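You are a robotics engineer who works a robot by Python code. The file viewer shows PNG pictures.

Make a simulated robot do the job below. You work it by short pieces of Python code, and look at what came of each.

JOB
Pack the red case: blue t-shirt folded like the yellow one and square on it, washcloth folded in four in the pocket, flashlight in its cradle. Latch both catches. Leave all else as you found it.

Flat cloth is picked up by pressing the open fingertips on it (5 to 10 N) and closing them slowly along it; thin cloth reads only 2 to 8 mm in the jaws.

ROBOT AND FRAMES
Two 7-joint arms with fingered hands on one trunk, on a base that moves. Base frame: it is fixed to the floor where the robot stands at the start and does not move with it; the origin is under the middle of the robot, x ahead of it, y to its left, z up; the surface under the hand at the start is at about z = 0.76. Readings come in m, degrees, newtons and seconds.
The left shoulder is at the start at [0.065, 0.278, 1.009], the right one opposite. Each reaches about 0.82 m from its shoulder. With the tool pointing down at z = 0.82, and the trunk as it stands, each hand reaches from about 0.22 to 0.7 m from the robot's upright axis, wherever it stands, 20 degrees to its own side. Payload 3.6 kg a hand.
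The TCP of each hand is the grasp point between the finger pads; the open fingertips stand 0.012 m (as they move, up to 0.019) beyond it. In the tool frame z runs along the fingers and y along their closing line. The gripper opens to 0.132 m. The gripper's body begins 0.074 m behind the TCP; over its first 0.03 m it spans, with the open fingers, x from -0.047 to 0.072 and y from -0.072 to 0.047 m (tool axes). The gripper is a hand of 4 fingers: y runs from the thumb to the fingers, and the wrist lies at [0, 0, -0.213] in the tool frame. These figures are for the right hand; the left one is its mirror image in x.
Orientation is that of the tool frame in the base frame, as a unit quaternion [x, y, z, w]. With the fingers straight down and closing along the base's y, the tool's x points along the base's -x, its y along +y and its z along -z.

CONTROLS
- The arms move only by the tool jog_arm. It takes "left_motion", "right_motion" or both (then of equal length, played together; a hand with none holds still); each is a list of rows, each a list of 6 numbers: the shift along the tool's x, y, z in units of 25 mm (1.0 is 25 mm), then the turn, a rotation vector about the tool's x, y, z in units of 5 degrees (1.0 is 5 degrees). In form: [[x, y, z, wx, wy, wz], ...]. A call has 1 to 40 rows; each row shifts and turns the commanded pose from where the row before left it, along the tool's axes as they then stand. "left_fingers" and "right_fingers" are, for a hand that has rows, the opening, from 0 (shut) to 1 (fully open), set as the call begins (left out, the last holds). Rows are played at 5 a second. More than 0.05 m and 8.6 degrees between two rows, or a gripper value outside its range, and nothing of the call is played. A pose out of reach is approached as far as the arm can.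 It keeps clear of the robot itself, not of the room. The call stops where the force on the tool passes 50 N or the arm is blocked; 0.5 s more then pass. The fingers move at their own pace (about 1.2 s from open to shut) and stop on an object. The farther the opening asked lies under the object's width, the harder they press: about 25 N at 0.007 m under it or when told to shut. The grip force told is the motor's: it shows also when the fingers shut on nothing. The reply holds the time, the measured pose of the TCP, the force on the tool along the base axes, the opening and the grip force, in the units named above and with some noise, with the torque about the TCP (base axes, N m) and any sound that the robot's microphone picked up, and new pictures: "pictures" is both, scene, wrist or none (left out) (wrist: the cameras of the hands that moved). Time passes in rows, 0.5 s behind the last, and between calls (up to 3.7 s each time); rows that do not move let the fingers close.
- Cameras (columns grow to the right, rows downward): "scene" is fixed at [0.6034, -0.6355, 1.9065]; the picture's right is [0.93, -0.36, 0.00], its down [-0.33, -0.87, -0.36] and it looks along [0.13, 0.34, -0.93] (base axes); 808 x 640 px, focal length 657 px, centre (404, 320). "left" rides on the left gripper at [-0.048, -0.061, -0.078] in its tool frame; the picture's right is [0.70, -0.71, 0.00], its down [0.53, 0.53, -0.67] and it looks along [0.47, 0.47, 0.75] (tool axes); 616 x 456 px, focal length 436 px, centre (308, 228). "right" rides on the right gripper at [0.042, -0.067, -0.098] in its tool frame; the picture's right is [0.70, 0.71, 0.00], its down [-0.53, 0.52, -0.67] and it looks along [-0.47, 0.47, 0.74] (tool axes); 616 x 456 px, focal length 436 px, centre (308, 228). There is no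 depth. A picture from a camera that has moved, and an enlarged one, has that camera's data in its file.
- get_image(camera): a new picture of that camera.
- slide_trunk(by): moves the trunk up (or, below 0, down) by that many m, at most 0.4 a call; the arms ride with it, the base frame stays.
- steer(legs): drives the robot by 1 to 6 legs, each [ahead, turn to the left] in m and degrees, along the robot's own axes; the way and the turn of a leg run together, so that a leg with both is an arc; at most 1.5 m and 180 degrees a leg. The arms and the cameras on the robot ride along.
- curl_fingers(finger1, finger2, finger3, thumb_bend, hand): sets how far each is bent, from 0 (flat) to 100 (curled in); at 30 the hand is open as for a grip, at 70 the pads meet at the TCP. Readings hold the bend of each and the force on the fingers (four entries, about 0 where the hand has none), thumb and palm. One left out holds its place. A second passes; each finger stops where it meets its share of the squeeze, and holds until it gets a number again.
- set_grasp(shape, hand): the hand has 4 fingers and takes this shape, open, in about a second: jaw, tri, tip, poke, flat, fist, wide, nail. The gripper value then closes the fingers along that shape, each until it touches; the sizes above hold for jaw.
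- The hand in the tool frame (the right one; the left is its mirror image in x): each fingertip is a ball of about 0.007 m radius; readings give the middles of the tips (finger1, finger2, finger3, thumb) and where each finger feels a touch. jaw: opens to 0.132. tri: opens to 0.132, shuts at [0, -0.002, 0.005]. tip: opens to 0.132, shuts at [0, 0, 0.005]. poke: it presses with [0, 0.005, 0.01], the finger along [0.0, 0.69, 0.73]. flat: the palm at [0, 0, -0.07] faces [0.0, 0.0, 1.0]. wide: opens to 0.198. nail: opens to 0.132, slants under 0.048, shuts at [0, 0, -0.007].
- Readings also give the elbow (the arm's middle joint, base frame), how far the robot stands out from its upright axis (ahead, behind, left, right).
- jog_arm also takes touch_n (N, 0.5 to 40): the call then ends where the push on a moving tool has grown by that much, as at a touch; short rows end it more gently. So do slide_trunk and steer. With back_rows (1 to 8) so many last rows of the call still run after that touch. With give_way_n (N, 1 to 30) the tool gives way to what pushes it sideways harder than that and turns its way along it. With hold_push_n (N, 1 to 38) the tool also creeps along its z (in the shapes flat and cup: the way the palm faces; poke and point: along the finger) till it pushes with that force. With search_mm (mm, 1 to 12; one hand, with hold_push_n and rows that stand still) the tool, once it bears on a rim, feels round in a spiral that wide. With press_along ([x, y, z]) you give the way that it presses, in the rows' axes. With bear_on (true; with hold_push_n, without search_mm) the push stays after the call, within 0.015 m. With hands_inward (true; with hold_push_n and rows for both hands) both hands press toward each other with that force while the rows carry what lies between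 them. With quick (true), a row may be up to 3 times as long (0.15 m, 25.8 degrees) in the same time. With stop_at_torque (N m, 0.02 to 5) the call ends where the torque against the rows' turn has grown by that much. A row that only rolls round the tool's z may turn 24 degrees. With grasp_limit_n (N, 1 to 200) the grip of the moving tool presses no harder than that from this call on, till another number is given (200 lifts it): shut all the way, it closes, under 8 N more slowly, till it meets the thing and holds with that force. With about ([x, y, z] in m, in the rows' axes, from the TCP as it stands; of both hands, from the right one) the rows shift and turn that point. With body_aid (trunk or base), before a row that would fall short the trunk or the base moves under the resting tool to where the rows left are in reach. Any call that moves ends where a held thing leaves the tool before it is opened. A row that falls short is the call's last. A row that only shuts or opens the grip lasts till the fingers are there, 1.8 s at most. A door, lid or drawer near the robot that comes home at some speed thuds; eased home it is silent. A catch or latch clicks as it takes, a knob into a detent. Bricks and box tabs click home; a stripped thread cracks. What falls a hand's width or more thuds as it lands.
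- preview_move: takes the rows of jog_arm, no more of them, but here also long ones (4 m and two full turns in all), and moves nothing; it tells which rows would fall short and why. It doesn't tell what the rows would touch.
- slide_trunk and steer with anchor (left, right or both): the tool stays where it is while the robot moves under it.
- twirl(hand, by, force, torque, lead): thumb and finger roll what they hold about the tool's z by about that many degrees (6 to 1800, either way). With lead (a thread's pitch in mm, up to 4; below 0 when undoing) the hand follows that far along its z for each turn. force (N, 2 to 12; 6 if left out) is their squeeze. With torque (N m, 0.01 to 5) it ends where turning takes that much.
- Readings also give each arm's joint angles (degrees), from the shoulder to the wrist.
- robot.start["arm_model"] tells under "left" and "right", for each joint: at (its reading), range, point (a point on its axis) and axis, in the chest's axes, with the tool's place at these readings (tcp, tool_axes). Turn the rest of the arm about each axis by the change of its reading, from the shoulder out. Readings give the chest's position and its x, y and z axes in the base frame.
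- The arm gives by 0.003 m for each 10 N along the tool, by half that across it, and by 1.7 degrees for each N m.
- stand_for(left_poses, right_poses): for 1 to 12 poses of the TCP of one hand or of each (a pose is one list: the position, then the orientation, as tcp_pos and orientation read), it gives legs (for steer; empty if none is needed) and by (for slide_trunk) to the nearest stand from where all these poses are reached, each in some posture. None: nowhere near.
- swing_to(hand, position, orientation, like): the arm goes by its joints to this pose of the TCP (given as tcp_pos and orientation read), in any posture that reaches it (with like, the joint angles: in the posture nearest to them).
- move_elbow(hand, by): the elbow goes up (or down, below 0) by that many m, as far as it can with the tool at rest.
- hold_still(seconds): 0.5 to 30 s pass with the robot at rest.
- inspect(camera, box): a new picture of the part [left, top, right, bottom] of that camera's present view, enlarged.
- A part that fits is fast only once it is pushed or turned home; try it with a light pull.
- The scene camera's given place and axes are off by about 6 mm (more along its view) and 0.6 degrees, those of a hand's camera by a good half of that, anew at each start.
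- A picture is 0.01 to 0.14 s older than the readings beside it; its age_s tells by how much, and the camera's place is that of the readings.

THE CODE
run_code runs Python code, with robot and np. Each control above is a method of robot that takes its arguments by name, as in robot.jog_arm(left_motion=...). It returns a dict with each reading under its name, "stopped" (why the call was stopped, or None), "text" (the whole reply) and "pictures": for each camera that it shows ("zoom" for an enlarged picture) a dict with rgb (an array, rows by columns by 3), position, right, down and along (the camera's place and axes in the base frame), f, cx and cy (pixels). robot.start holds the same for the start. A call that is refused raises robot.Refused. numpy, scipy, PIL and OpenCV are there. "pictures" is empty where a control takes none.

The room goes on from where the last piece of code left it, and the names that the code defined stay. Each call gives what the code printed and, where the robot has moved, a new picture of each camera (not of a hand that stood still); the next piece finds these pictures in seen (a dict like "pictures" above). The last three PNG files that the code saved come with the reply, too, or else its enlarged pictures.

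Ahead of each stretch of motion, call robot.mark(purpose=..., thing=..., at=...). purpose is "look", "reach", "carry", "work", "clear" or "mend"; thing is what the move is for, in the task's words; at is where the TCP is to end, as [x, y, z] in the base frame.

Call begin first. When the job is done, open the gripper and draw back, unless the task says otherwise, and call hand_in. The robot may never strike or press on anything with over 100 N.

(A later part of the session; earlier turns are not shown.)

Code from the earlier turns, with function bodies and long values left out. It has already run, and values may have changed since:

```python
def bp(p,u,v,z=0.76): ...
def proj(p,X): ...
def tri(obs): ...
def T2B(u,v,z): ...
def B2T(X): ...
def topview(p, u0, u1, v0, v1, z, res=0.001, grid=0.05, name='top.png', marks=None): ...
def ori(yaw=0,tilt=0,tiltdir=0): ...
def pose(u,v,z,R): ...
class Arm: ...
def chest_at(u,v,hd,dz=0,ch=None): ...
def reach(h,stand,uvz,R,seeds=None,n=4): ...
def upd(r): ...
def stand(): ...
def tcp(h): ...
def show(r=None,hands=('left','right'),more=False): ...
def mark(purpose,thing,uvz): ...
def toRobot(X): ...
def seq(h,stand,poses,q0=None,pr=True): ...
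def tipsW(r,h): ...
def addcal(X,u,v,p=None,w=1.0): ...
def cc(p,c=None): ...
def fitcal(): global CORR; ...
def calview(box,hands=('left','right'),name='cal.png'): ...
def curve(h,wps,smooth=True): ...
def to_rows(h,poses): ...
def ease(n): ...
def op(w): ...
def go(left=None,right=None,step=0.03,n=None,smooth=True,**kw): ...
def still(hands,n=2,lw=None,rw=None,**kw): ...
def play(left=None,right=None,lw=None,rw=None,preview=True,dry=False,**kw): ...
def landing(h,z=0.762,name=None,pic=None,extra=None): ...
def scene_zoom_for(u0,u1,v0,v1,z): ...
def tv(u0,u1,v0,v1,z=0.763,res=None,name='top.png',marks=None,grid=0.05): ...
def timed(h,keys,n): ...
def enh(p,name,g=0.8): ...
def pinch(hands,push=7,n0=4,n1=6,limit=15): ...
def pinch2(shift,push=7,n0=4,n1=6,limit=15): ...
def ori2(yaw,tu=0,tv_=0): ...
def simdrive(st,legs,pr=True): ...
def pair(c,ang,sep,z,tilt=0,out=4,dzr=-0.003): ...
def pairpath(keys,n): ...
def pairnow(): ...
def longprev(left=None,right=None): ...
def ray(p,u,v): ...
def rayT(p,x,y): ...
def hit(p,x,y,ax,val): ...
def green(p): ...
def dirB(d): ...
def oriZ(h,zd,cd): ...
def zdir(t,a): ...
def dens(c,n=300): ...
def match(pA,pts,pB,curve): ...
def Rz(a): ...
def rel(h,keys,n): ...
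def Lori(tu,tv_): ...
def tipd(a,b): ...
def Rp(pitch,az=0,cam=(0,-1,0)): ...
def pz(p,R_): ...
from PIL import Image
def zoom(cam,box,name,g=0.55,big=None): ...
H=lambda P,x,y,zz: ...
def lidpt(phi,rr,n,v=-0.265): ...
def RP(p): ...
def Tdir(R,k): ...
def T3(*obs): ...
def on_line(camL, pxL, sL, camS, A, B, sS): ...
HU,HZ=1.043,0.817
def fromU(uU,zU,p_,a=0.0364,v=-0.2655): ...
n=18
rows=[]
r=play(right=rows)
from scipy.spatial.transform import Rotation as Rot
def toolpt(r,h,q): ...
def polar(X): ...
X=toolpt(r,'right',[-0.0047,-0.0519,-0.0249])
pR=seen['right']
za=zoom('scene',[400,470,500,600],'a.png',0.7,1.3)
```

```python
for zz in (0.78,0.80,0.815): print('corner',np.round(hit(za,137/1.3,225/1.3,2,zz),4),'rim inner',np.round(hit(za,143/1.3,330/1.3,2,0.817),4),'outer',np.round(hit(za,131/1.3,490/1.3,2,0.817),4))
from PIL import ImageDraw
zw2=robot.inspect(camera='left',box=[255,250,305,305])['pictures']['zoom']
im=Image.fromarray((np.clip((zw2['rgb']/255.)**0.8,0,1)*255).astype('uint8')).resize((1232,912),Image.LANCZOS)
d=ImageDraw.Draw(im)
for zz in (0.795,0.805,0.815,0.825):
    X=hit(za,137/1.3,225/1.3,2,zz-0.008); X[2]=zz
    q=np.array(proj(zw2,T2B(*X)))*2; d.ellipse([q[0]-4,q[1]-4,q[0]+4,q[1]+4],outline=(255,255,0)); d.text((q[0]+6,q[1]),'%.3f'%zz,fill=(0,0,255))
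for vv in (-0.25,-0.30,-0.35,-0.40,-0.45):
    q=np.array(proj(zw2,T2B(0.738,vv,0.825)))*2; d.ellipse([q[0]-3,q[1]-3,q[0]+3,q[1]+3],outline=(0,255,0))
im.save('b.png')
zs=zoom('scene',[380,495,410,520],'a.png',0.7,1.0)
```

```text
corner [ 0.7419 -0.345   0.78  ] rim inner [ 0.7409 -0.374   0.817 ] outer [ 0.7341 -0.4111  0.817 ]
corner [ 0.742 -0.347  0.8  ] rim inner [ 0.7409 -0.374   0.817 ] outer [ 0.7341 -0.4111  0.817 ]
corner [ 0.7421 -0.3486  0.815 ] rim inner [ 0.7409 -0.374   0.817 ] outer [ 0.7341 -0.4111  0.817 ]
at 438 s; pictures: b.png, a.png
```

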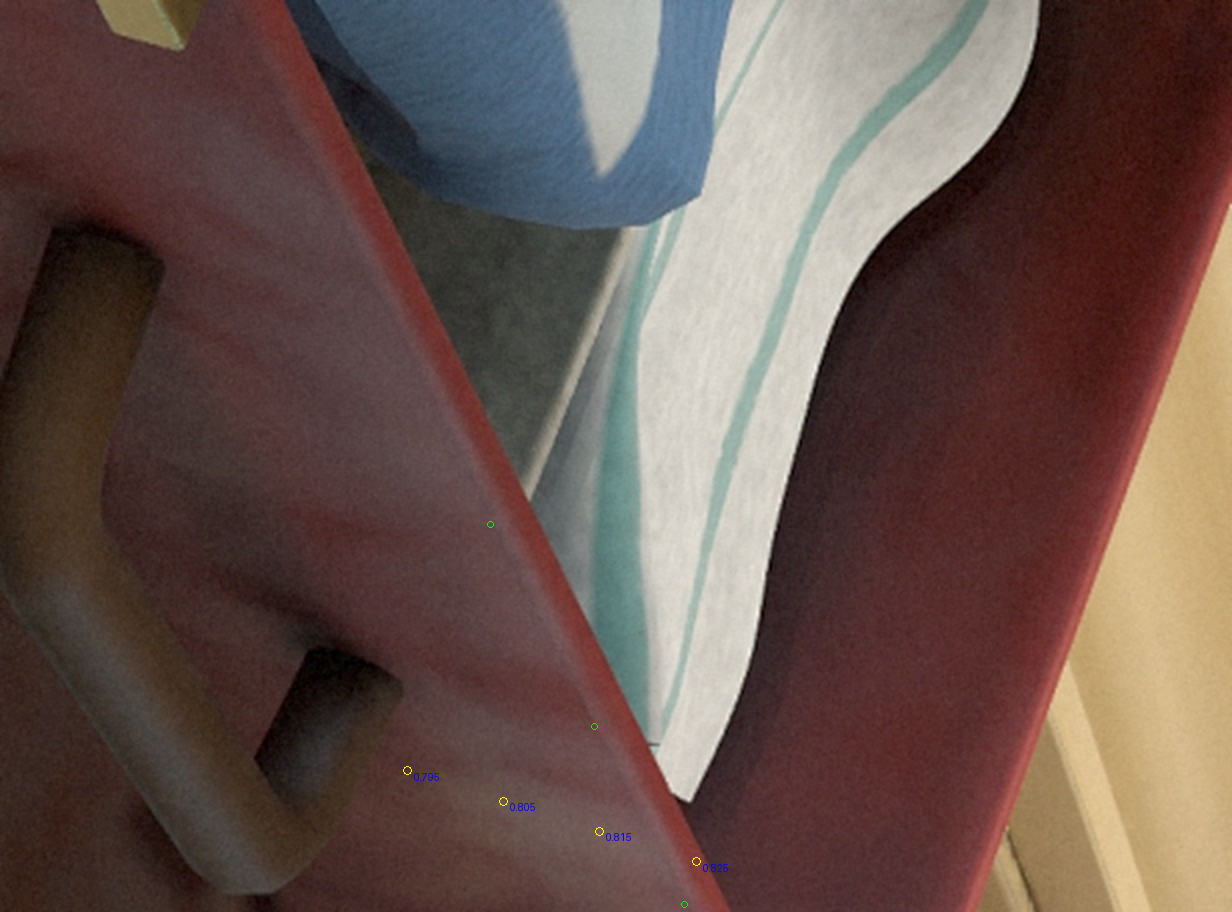

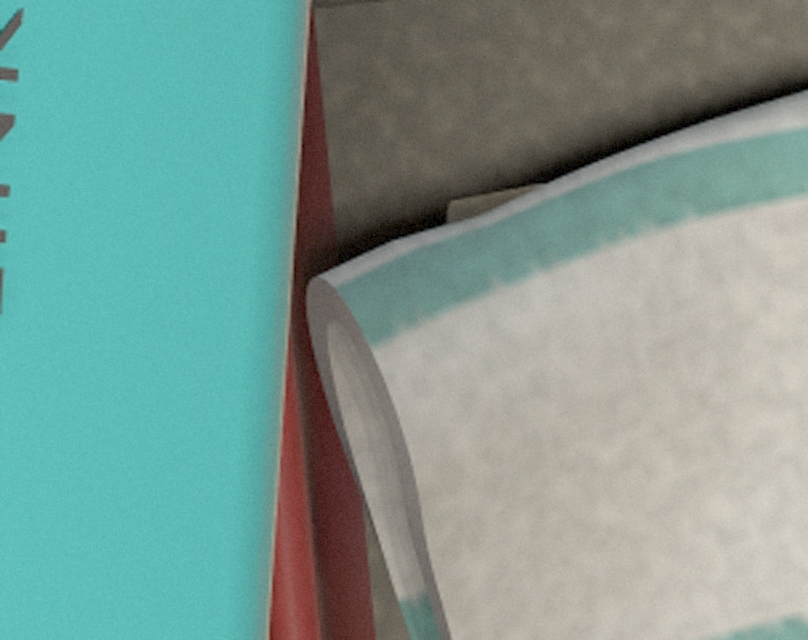

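```python
def fromL(uL,zL,p_,v,a=0.0358,al=0.006):
    c,s_=np.cos(np.radians(p_)),np.sin(np.radians(p_))
    return np.array([uL+a*s_-al*c,v,zL+a*c+al*s_])
L0_=toolpt(r,'right',[0,-0.0506,0.0063]); print(L0_,polar(L0_))
rows=[]
n=15
for i in range(1,n+1):
    t=i/n; s_=0.5*(1-np.cos(np.pi*t))*0.6+0.4*t
    psi=43.2+(7.0-43.2)*s_; rl=0.2754+(0.299-0.2754)*t
    rows.append((fromL(HU-rl*np.cos(np.radians(psi)),HZ+rl*np.sin(np.radians(psi)),49+(34-49)*s_,-0.266+0.018*s_),RP(49+(34-49)*s_)))
for uL,zL in [(0.7425,0.8515),(0.739,0.850),(0.736,0.849),(0.7335,0.848),(0.731,0.8475),(0.729,0.847),(0.7275,0.847),(0.726,0.847),(0.725,0.847),(0.724,0.847)]:
    rows.append((fromL(uL,zL,34,-0.248),RP(34)))
r=play(right=rows)
show(r,('right',),more=True); print(r['right_torque']); print([l for l in r['text'].split('\n') if 'sound' in l or 'heard' in l])
zl=zoom('left',[215,180,365,340],'b.png',0.7,1.8)
```

```text
[ 0.8424 -0.302   1.0053] (0.2751, 43.2)
t 443.3 stopped None stand [ 0.262 -0.116 17.4  ] chest [0.2309, -0.1782, 1.1701] [0.9987, 0.046, -0.0224]
  right [ 0.7398 -0.2488  0.88  ] z [ 0.83 -0.   -0.56] yaw -29.3 F [-0.2  0.  -1.2] w 0.0888 g 0.0 q [43.5, 56.0, -77.6, 136.2, -3.1, -100.6, 59.1]
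     bend [43.0, 43.0, 43.0, 43.0] ff [0.0, 0.1, 0.0, 0.0, 1.6, 0.0] tips [[0.0511, 0.0005, 0.0047], [0.0003, 0.0517, 0.0055], [-0.0516, 0.0001, 0.005], [0.0, -0.0506, 0.0063]] elbow [ 0.622 -0.528  1.047]
    right_touch [None, None, None, [-0.0041, -0.048, -0.0024]]
    right joints allow a turn about the tool's z of [200.0, -300.0]
[0.08, -0.01, 0.02]
[]
at 443 s; pictures: scene, right, b.png
```

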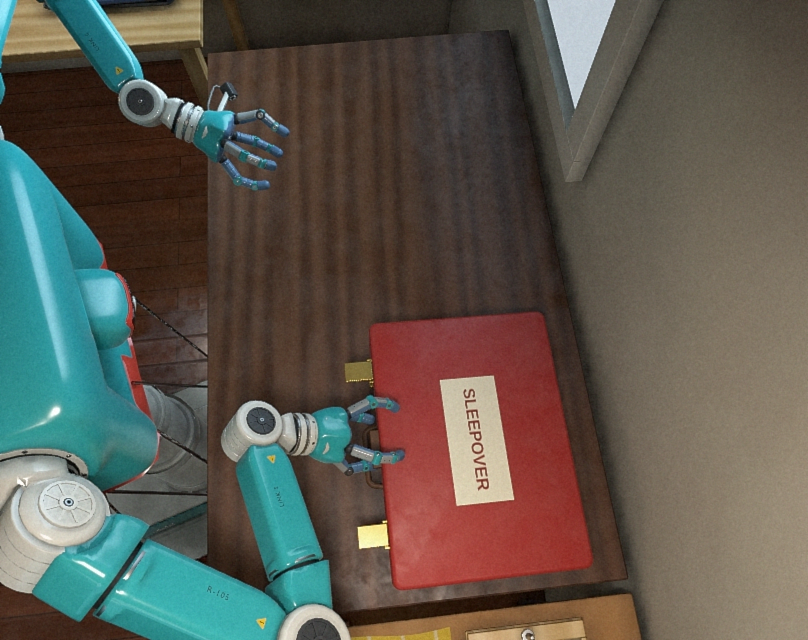

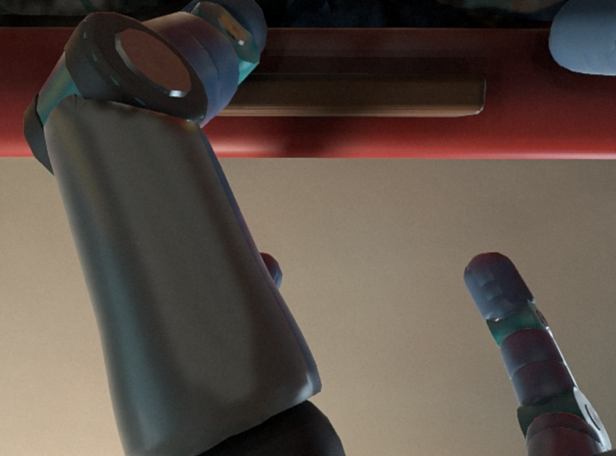

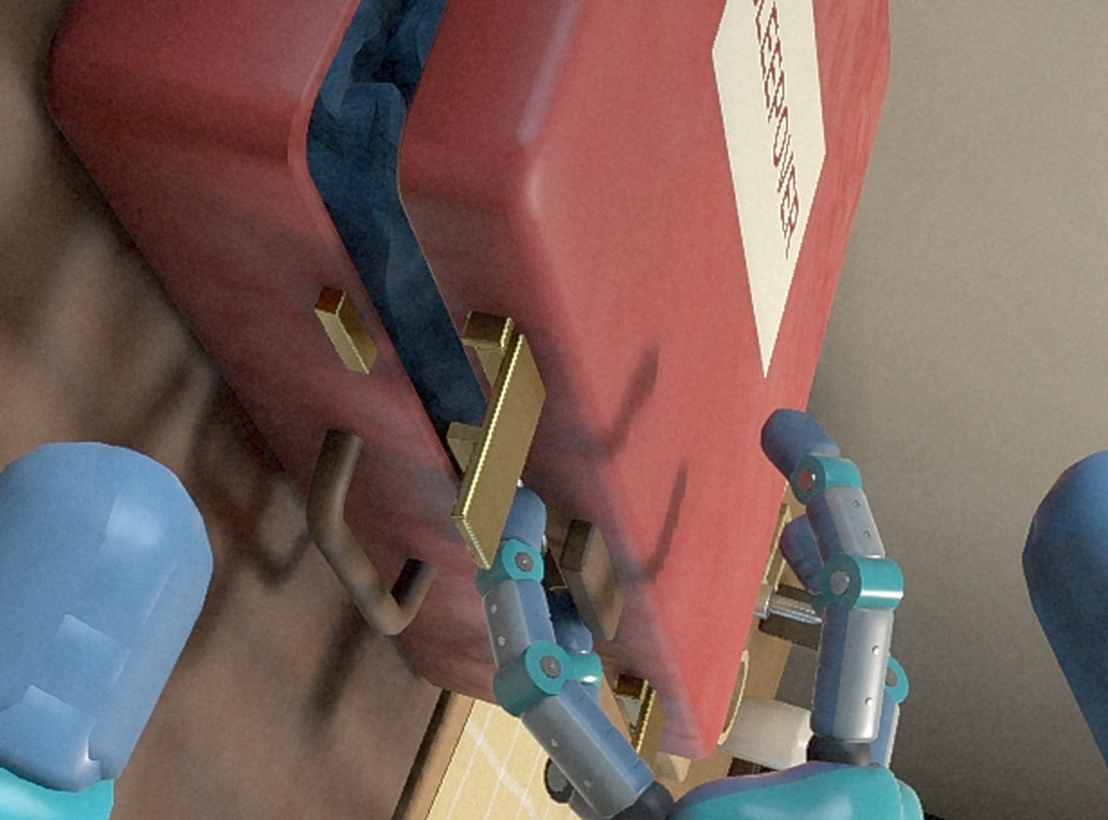

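```python
print(toolpt(r,'right',[-0.0041,-0.048,-0.0024]), toolpt(r,'right',[0,-0.0506,0.0063]))
zs_=[0.844,0.839,0.834,0.830,0.827,0.8245,0.8225,0.8208,0.8192,0.8177,0.8162,0.8147]
rows=[(fromL(np.interp(zz,[0.82,0.847],[0.7225,0.724]),zz,34,-0.248),RP(34)) for zz in zs_]
r=play(right=rows)
show(r,('right',),more=True); print(r['text'][-400:])
zl=zoom('left',[200,170,350,330],'b.png',0.7,1.8)
zs=zoom('scene',[320,340,440,570],'a.png',0.7,1.4)
```

```text
[ 0.7203 -0.2857  0.8557] [ 0.7249 -0.2846  0.8469]
t 446.0 stopped None stand [ 0.262 -0.116 17.4  ] chest [0.2309, -0.1782, 1.1701] [0.9987, 0.046, -0.0224]
  right [ 0.7378 -0.248   0.8481] z [ 0.83 -0.   -0.56] yaw -29.2 F [-0.3 -0.1  0.7] w 0.0886 g 0.0 q [40.7, 53.9, -79.8, 131.7, -7.3, -98.0, 60.3]
     bend [43.0, 43.0, 43.0, 43.0] ff [0.0, 0.1, 0.0, 0.0, 0.0, 0.0] tips [[0.0511, 0.0005, 0.0047], [0.0003, 0.0517, 0.0055], [-0.0516, 0.0001, 0.005], [0.0, -0.0506, 0.0063]] elbow [ 0.614 -0.525  1.03 ]
    right joints allow a turn about the tool's z of [190.0, -300.0]
7, 53.9, -79.8, 131.7, -7.3, -98.0, 60.3]
right_elbow: [0.461, -0.6641, 1.0299]
right joints allow a turn about the tool's z of: [190.0, -300.0]
trunk travel left (down, up): [-0.448, 0.228]
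robot x, y, heading: [0.2237, -0.1785, 2.7]
stands out: [0.47, 0.26, 0.63, 0.56]
chest position: [0.2309, -0.1782, 1.1701]
chest axes: [[0.9987, 0.046, -0.0224], [-0.046, 0.9989, 0.0], [0.0223, 0.001, 0.9997]]
at 446 s; pictures: scene, right, b.png, a.png
```

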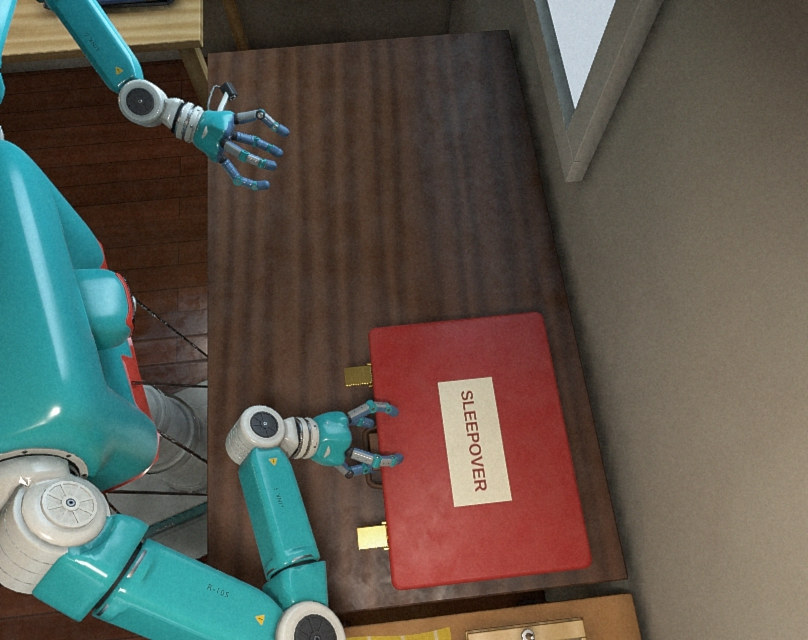

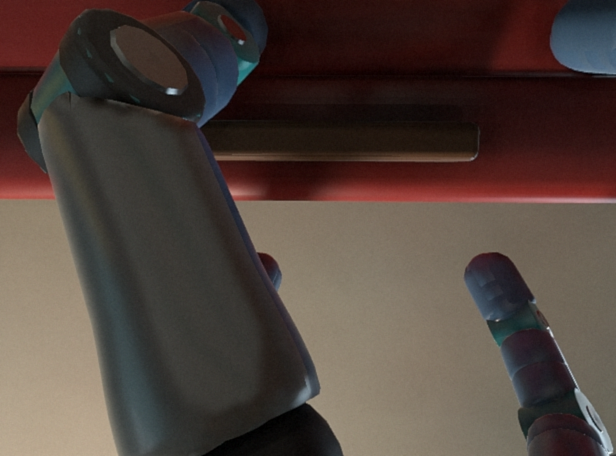

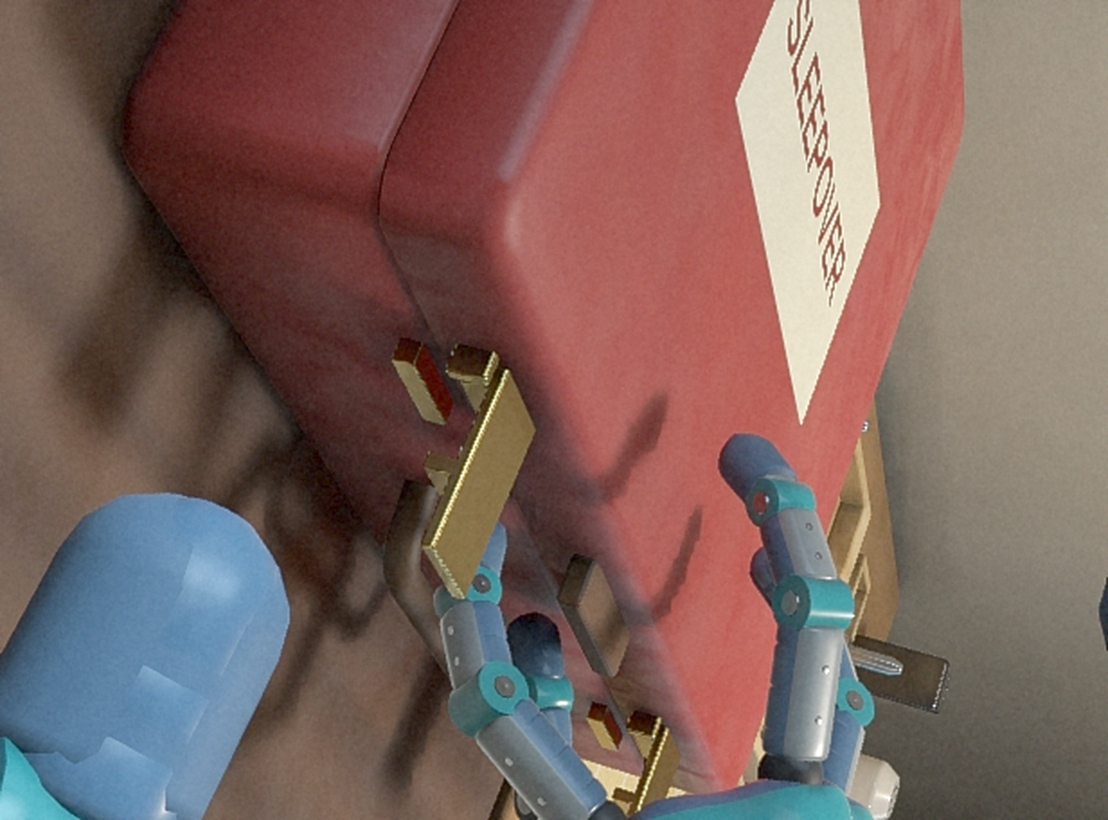

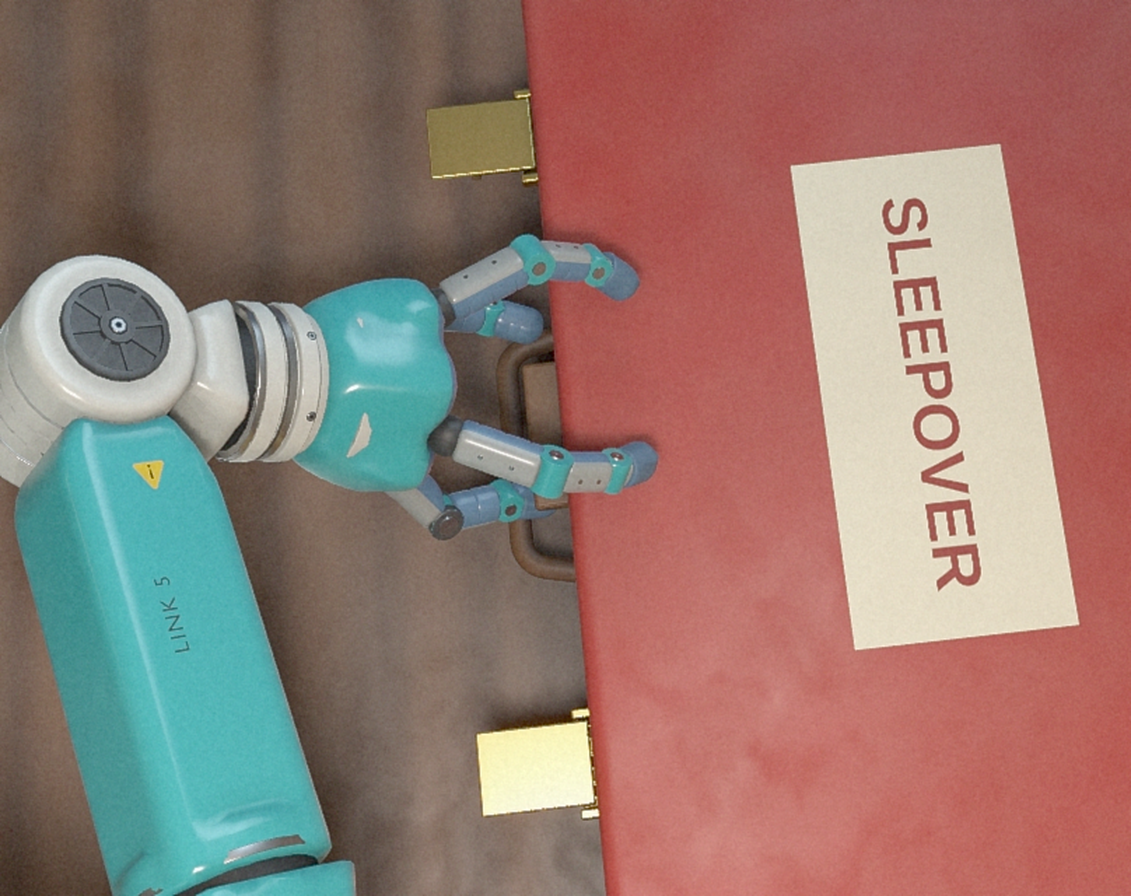

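```python
for nm,(x,y) in dict(L_tip1=(427,109),L_tip2=(432,179),L_root1=(529,99),L_root2=(535,168),L_lug=(521,94),R_tip1=(477,733),R_tip2=(483,815),R_root1=(586,722),R_root2=(593,804),R_lug=(590,815),front=(568,450)).items():
    print(nm,np.round(hit(zs,x/1.4,y/1.4,2,0.839),4))
PIV=np.array([0.7295,0.830]); VL,VR=-0.1335,-0.396
def haspC(al,v,p_=35,ell=0.028,extra=0.0):
    a=np.radians(al); c,s_=np.cos(np.radians(p_)),np.sin(np.radians(p_))
    nrm=np.array([-np.sin(a),np.cos(a)]); e=np.array([s_,c]); d=np.array([c,-s_])
    C=PIV+ell*np.array([-np.cos(a),-np.sin(a)])+(0.009+0.007+0.005*abs(nrm@e)+extra)*nrm
    T=C-0.005*d
    return np.array([T[0],v,T[1]])
for al in (0,20,45,70,90): print(al,haspC(al,VL))
keys=[(np.array([0.700,-0.240,0.853]),RP(34)),(haspC(0,VL,extra=0.02),RP(35))]+[(haspC(a,VL),RP(35)) for a in (0,30,60,90)]+[(np.array([0.675,VL-0.02,0.825]),RP(35)),(np.array([0.675,-0.3,0.86]),RP(35)),(haspC(0,VR,extra=0.015),RP(35))]+[(haspC(a,VR),RP(35)) for a in (0,30,60,90)]+[(np.array([0.66,VR,0.83]),RP(35))]
longprev(right=keys)
```

```text
L_tip1 [ 0.6897 -0.1187  0.839 ]
L_tip2 [ 0.6894 -0.1504  0.839 ]
L_root1 [ 0.7343 -0.1191  0.839 ]
L_root2 [ 0.7339 -0.1504  0.839 ]
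L_lug [ 0.731  -0.1164  0.839 ]
R_tip1 [ 0.6891 -0.3799  0.839 ]
R_tip2 [ 0.6888 -0.4109  0.839 ]
R_root1 [ 0.7327 -0.3805  0.839 ]
R_root2 [ 0.7323 -0.4116  0.839 ]
R_lug [ 0.7307 -0.4156  0.839 ]
front [ 0.7362 -0.2724  0.839 ]
0 [ 0.6974 -0.1335  0.853 ]
20 [ 0.6926 -0.1335  0.841 ]
45 [ 0.6937 -0.1335  0.825 ]
70 [ 0.6996 -0.1335  0.8125]
90 [ 0.7065 -0.1335  0.8049]
right hand would fall short: row 9 (row 9: the arm would meet the robot's body; short by 0.068 m and 0.0 degrees; another posture of the arm reaches the last pose; with body_aid the robot looks for a place from which the rows are in reach)
at 446 s; pictures: scene
```

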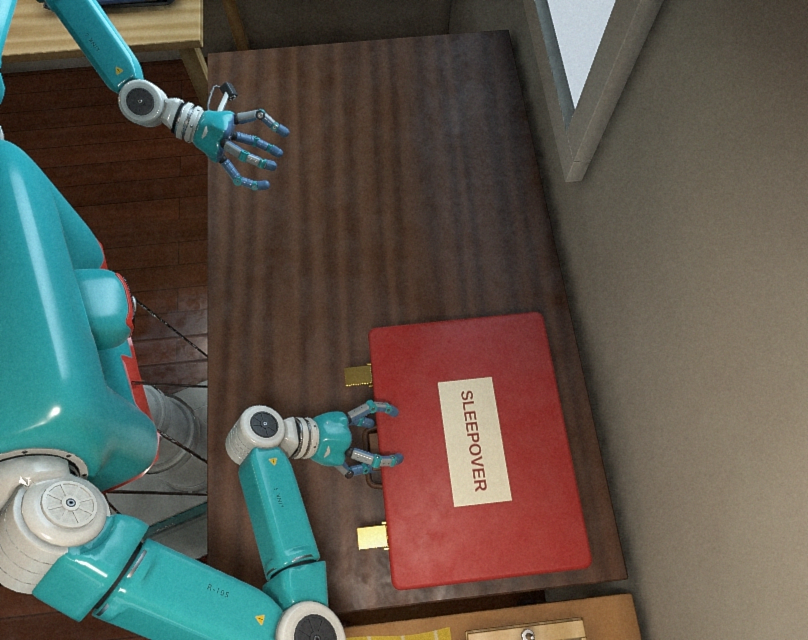

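```python
res=simdrive(stand(),[[-0.10,0]]); print(res)
mark('clear','lid of the red case',(0.642,-0.278,0.848))
r=robot.steer(legs=[[-0.10,0]]); upd(r)
show(r,('right',),more=True)
VL,VR=-0.1345,-0.3955; PIV=np.array([0.729,0.830])
keys=[(haspC(0,VL,extra=0.02),RP(35))]+[(haspC(a,VL),RP(35)) for a in (0,30,60,90)]+[(np.array([0.675,VL-0.02,0.825]),RP(35)),(np.array([0.675,-0.3,0.86]),RP(35)),(haspC(0,VR,extra=0.015),RP(35))]+[(haspC(a,VR),RP(35)) for a in (0,30,60,90)]+[(np.array([0.66,VR,0.83]),RP(35))]
longprev(right=keys)
```

```text
[[-0.1, 0]] end [ 0.166 -0.146 17.4  ] legs [0.411 0.114 0.527 0.238] edge 0.022
[[ 0.2617 -0.1159 17.4   ]
 [ 0.2593 -0.1166 17.4   ]
 [ 0.2569 -0.1174 17.4   ]
 [ 0.2545 -0.1181 17.4   ]
 [ 0.2521 -0.1189 17.4   ]
 [ 0.2497 -0.1196 17.4   ]
 [ 0.2474 -0.1204 17.4   ]
 [ 0.245  -0.1211 17.4   ]
 [ 0.2426 -0.1219 17.4   ]
 [ 0.2402 -0.1226 17.4   ]
 [ 0.2378 -0.1234 17.4   ]
 [ 0.2354 -0.1241 17.4   ]
 [ 0.233  -0.1249 17.4   ]
 [ 0.2307 -0.1256 17.4   ]
 [ 0.2283 -0.1264 17.4   ]
 [ 0.2259 -0.1271 17.4   ]
 [ 0.2235 -0.1279 17.4   ]
 [ 0.2211 -0.1286 17.4   ]
 [ 0.2187 -0.1293 17.4   ]
 [ 0.2163 -0.1301 17.4   ]
 [ 0.214  -0.1308 17.4   ]
 [ 0.2116 -0.1316 17.4   ]
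 [ 0.2092 -0.1323 17.4   ]
 [ 0.2068 -0.1331 17.4   ]
 [ 0.2044 -0.1338 17.4   ]
 [ 0.202  -0.1346 17.4   ]
 [ 0.1996 -0.1353 17.4   ]
 [ 0.1973 -0.1361 17.4   ]
 [ 0.1949 -0.1368 17.4   ]
 [ 0.1925 -0.1376 17.4   ]
 [ 0.1901 -0.1383 17.4   ]
 [ 0.1877 -0.1391 17.4   ]
 [ 0.1853 -0.1398 17.4   ]
 [ 0.1829 -0.1406 17.4   ]
 [ 0.1806 -0.1413 17.4   ]
 [ 0.1782 -0.1421 17.4   ]
 [ 0.1758 -0.1428 17.4   ]
 [ 0.1734 -0.1436 17.4   ]
 [ 0.171  -0.1443 17.4   ]
 [ 0.1686 -0.145  17.4   ]
 [ 0.1662 -0.1458 17.4   ]]
t 447.6 stopped None stand [ 0.168 -0.146 17.5  ] chest [0.1328, -0.1826, 1.1699] [0.9986, 0.0469, -0.023]
  right [ 0.6436 -0.2769  0.8483] z [ 0.83 -0.   -0.56] yaw -29.2 F [-0.2 -0.1  0.7] w 0.0886 g 0.0 q [40.8, 53.9, -79.8, 131.8, -7.3, -98.0, 60.3]
     bend [43.0, 43.0, 43.0, 43.0] ff [0.0, 0.0, 0.1, 0.1, 0.1, 0.0] tips [[0.0511, 0.0005, 0.0047], [0.0003, 0.0517, 0.0055], [-0.0516, 0.0001, 0.005], [0.0, -0.0506, 0.0063]] elbow [ 0.521 -0.555  1.03 ]
every row is in reach
at 448 s; pictures: scene, right, left
```

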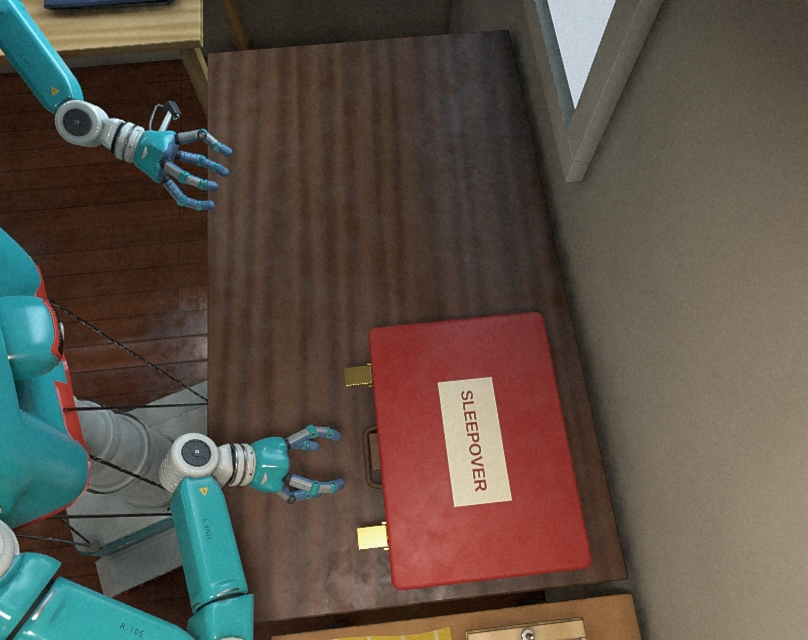

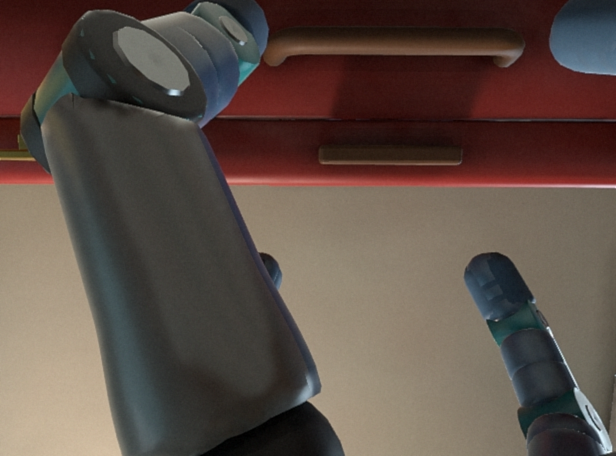

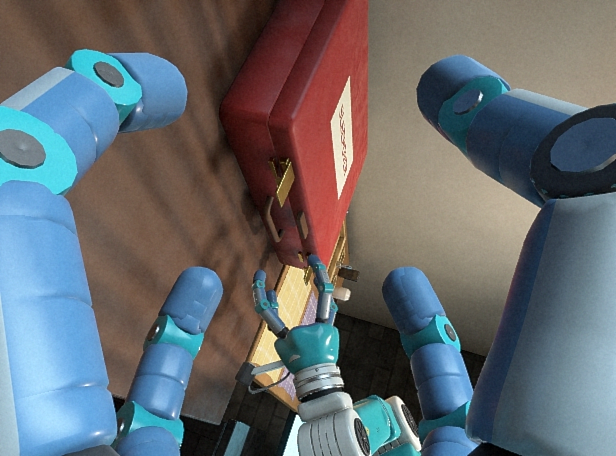

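```python
pR=seen['right']
print('seam',np.round(hit(pR,400,120,0,0.7345),4),'tab',np.round(hit(pR,319,163,0,0.723),4),np.round(hit(pR,463,163,0,0.723),4),'hasp',np.round(hit(pR,10,159,0,0.689),4))
pre=haspC(0,VL,extra=0.009)
mark('reach','left catch',pre)
rows=timed('right',[(0.5,np.array([0.660,-0.20,0.866]),RP(34.5)),(0.85,np.array([0.687,-0.143,0.868]),RP(35)),(1.0,pre,RP(35))],8)
r=play(right=rows,rw=0.0)
show(r,('right',),more=True); print(r['right_torque'])
print(np.round([B2T(t) for t in tipsW(r,'right')],4))
zl=zoom('left',[220,120,360,280],'b.png',0.7,1.8)
zs=zoom('scene',[290,320,410,430],'a.png',0.7,1.2)
```

```text
seam [ 0.7345 -0.2583  0.8196] tab [ 0.723  -0.2944  0.8385] [ 0.723  -0.2337  0.8385] hasp [ 0.689  -0.4017  0.8374]
t 449.7 stopped None stand [ 0.168 -0.146 17.5  ] chest [0.1323, -0.1826, 1.1696] [0.9986, 0.0471, -0.0225]
  right [ 0.6967 -0.134   0.8615] z [ 0.82  0.   -0.57] yaw -29.8 F [-0.2  0.   0.8] w 0.0312 g 0.1 q [52.3, 30.9, -73.7, 108.0, 2.2, -98.4, 53.8]
     bend [60.0, 59.0, 59.0, 62.0] ff [0.0, 0.1, 0.0, 0.1, 0.0, 0.1] tips [[0.0237, -0.0002, 0.006], [-0.0001, 0.0248, 0.0047], [-0.0258, -0.0004, 0.0049], [0.0007, -0.0215, 0.0055]] elbow [ 0.556 -0.421  1.012]
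    right joints allow a turn about the tool's z of [170.0, -260.0]
[0.03, 0.07, -0.02]
[[ 0.6919 -0.1173  0.8443]
 [ 0.7106 -0.1166  0.8733]
 [ 0.711  -0.1526  0.8733]
 [ 0.6922 -0.1486  0.8454]]
at 450 s; pictures: scene, right, b.png, a.png
```

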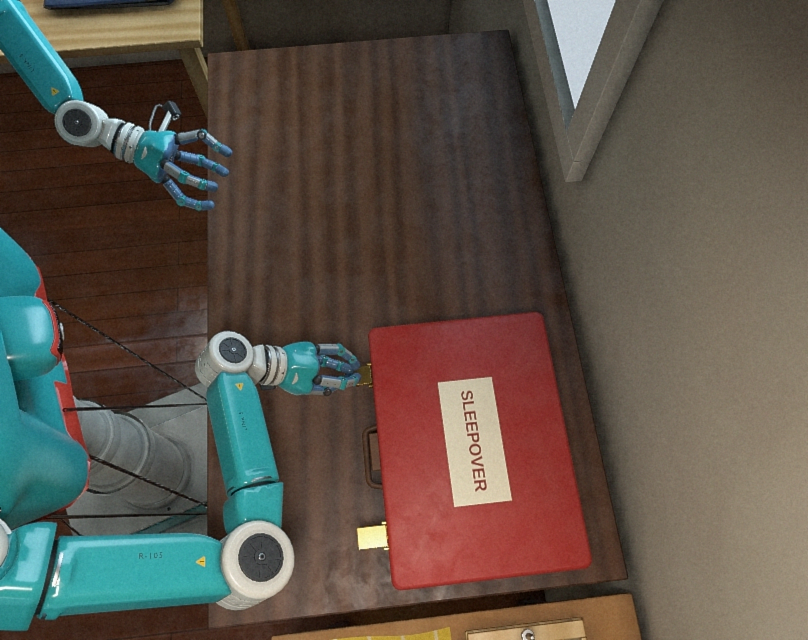

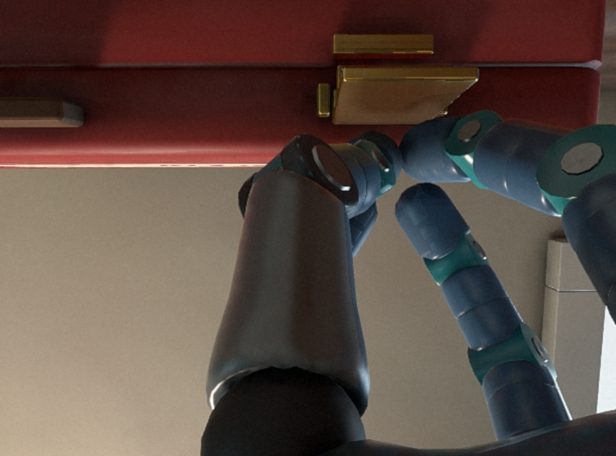

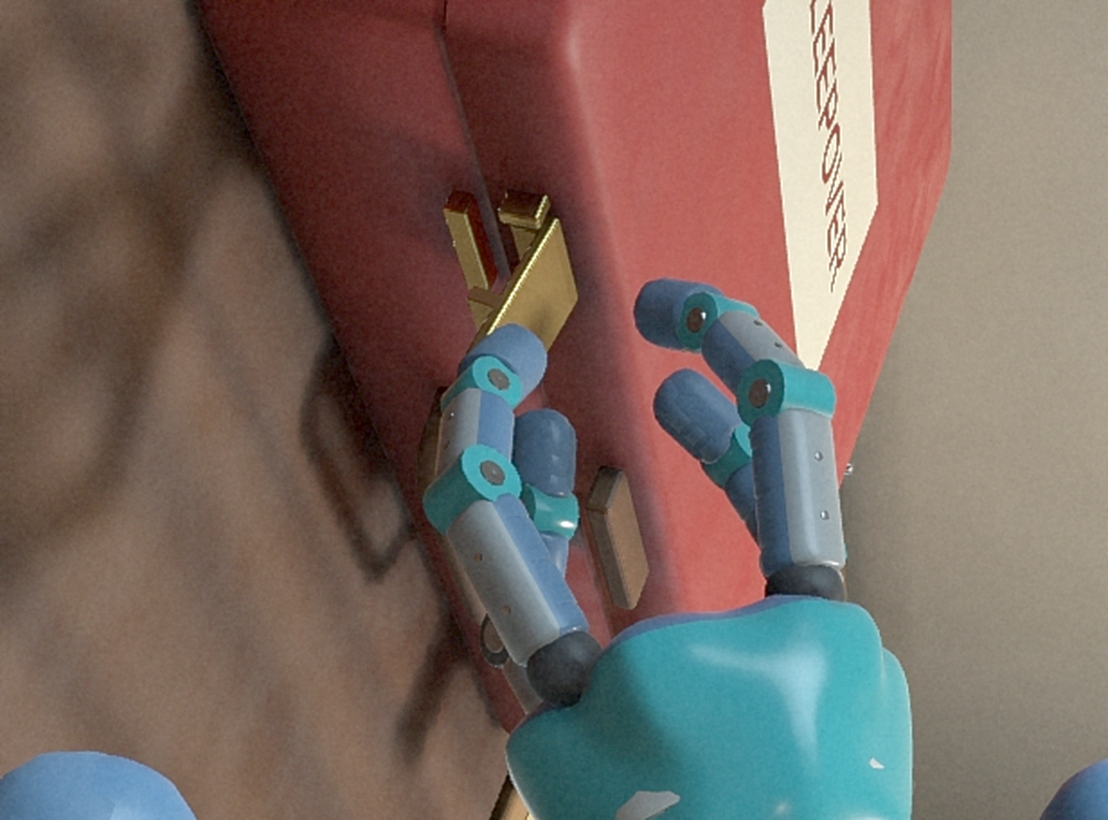

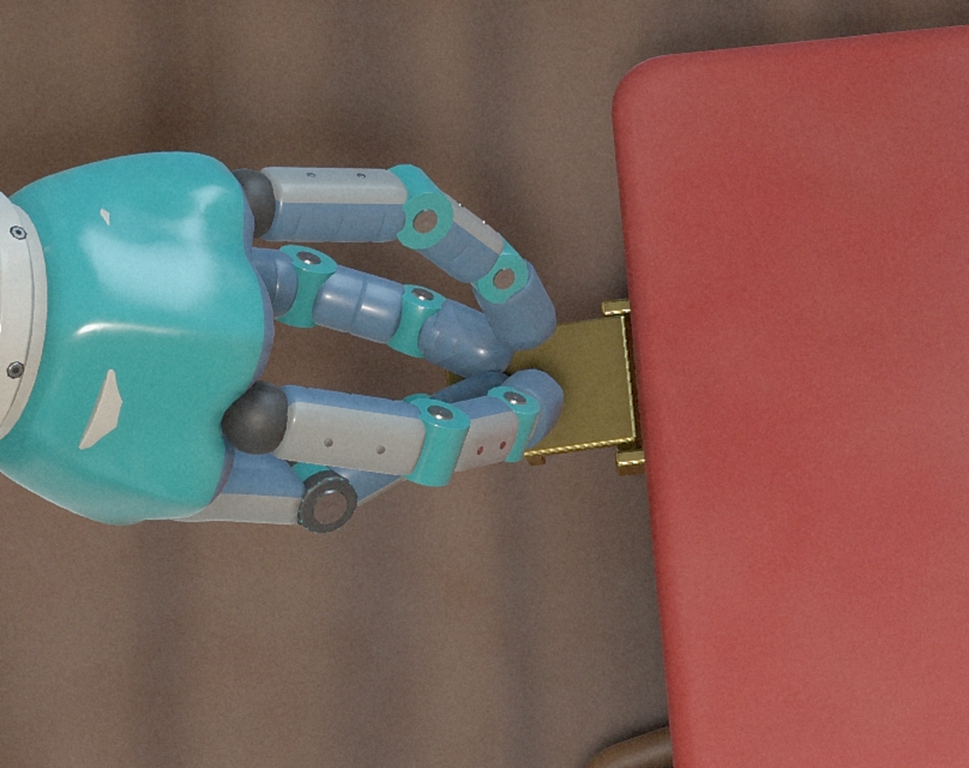

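```python
pR=seen['right']
zr=zoom('right',[300,20,500,170],'a.png',0.6,1.8)
print('lug front top',T3((pR,318,116),(zs,618/1.2,465/1.2)))
for y in (35,53): print('keeper',y,np.round(hit(pR,334,y,0,0.7275),4))
print('seam',np.round(hit(pR,280,67,0,0.7345),4))
print('lug',np.round(hit(pR,321,84,0,0.727),4),np.round(hit(pR,321,116,0,0.727),4))
print('lug u',np.round(hit(zs,617/1.2,462/1.2,2,0.835),4),np.round(hit(zs,646/1.2,460/1.2,2,0.835),4))
```

```text
lug front top (array([ 0.7282, -0.1551,  0.8366]), array([0., 0.]))
keeper 35 [ 0.7275 -0.1499  0.8119]
keeper 53 [ 0.7275 -0.1499  0.8173]
seam [ 0.7345 -0.1675  0.8197]
lug [ 0.727  -0.1541  0.8268] [ 0.727  -0.1542  0.8367]
lug u [ 0.728  -0.1539  0.835 ] [ 0.735  -0.1542  0.835 ]
at 450 s; pictures: a.png
```

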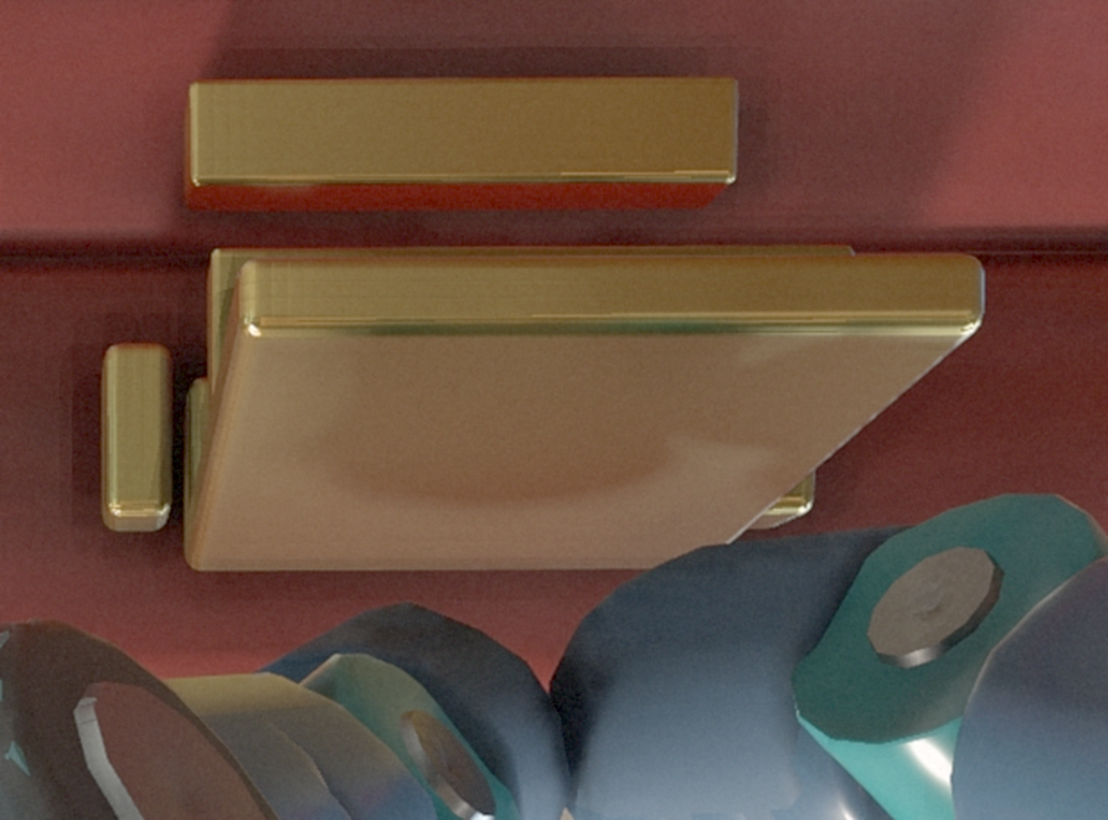

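```python
PIV=np.array([0.731,0.8318])
mark('work','left catch',haspC(90,VL,ell=0.029))
rows=[(haspC(a,VL,ell=0.029,extra=0.002),RP(35)) for a in (2,12,24,36,47,57,65,71)]
r=play(right=rows)
show(r,('right',),more=True); print(r['right_torque']); print(r['text'][-200:])
print(np.round([B2T(t) for t in tipsW(r,'right')],4))
zl=zoom('left',[235,135,325,235],'b.png',0.7,1.8)
zs=zoom('scene',[290,320,410,430],'a.png',0.7,1.2)
```

```text
t 452.4 stopped None stand [ 0.168 -0.146 17.5  ] chest [0.1323, -0.1826, 1.1701] [0.9986, 0.0471, -0.0224]
  right [ 0.6993 -0.135   0.8132] z [ 0.82 -0.   -0.57] yaw -29.8 F [-0.3 -0.1  0.7] w 0.0 g 15.1 q [49.7, 28.9, -77.3, 100.8, -1.2, -92.8, 56.7]
     bend [69.0, 71.0, 70.0, 70.0] ff [0.0, 0.0, 0.0, 0.1, 0.1, 0.1] tips [[0.0055, 0.0, 0.0067], [-0.0003, 0.0051, 0.0045], [-0.0066, 0.0003, 0.0054], [-0.0005, -0.0047, 0.0049]] elbow [ 0.546 -0.417  0.995]
    right joints allow a turn about the tool's z of [170.0, -250.0]
[0.04, 0.05, 0.0]
 heading: [0.1258, -0.1835, 2.8]
stands out: [0.53, 0.26, 0.63, 0.43]
chest position: [0.1323, -0.1826, 1.1701]
chest axes: [[0.9986, 0.0471, -0.0224], [-0.0471, 0.9989, 0.0], [0.0224, 0.001, 0.9997]]
[[ 0.7026 -0.1311  0.8061]
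 [ 0.7052 -0.1316  0.8137]
 [ 0.7066 -0.1394  0.8141]
 [ 0.7016 -0.1387  0.808 ]]
at 452 s; pictures: scene, right, b.png, a.png
```

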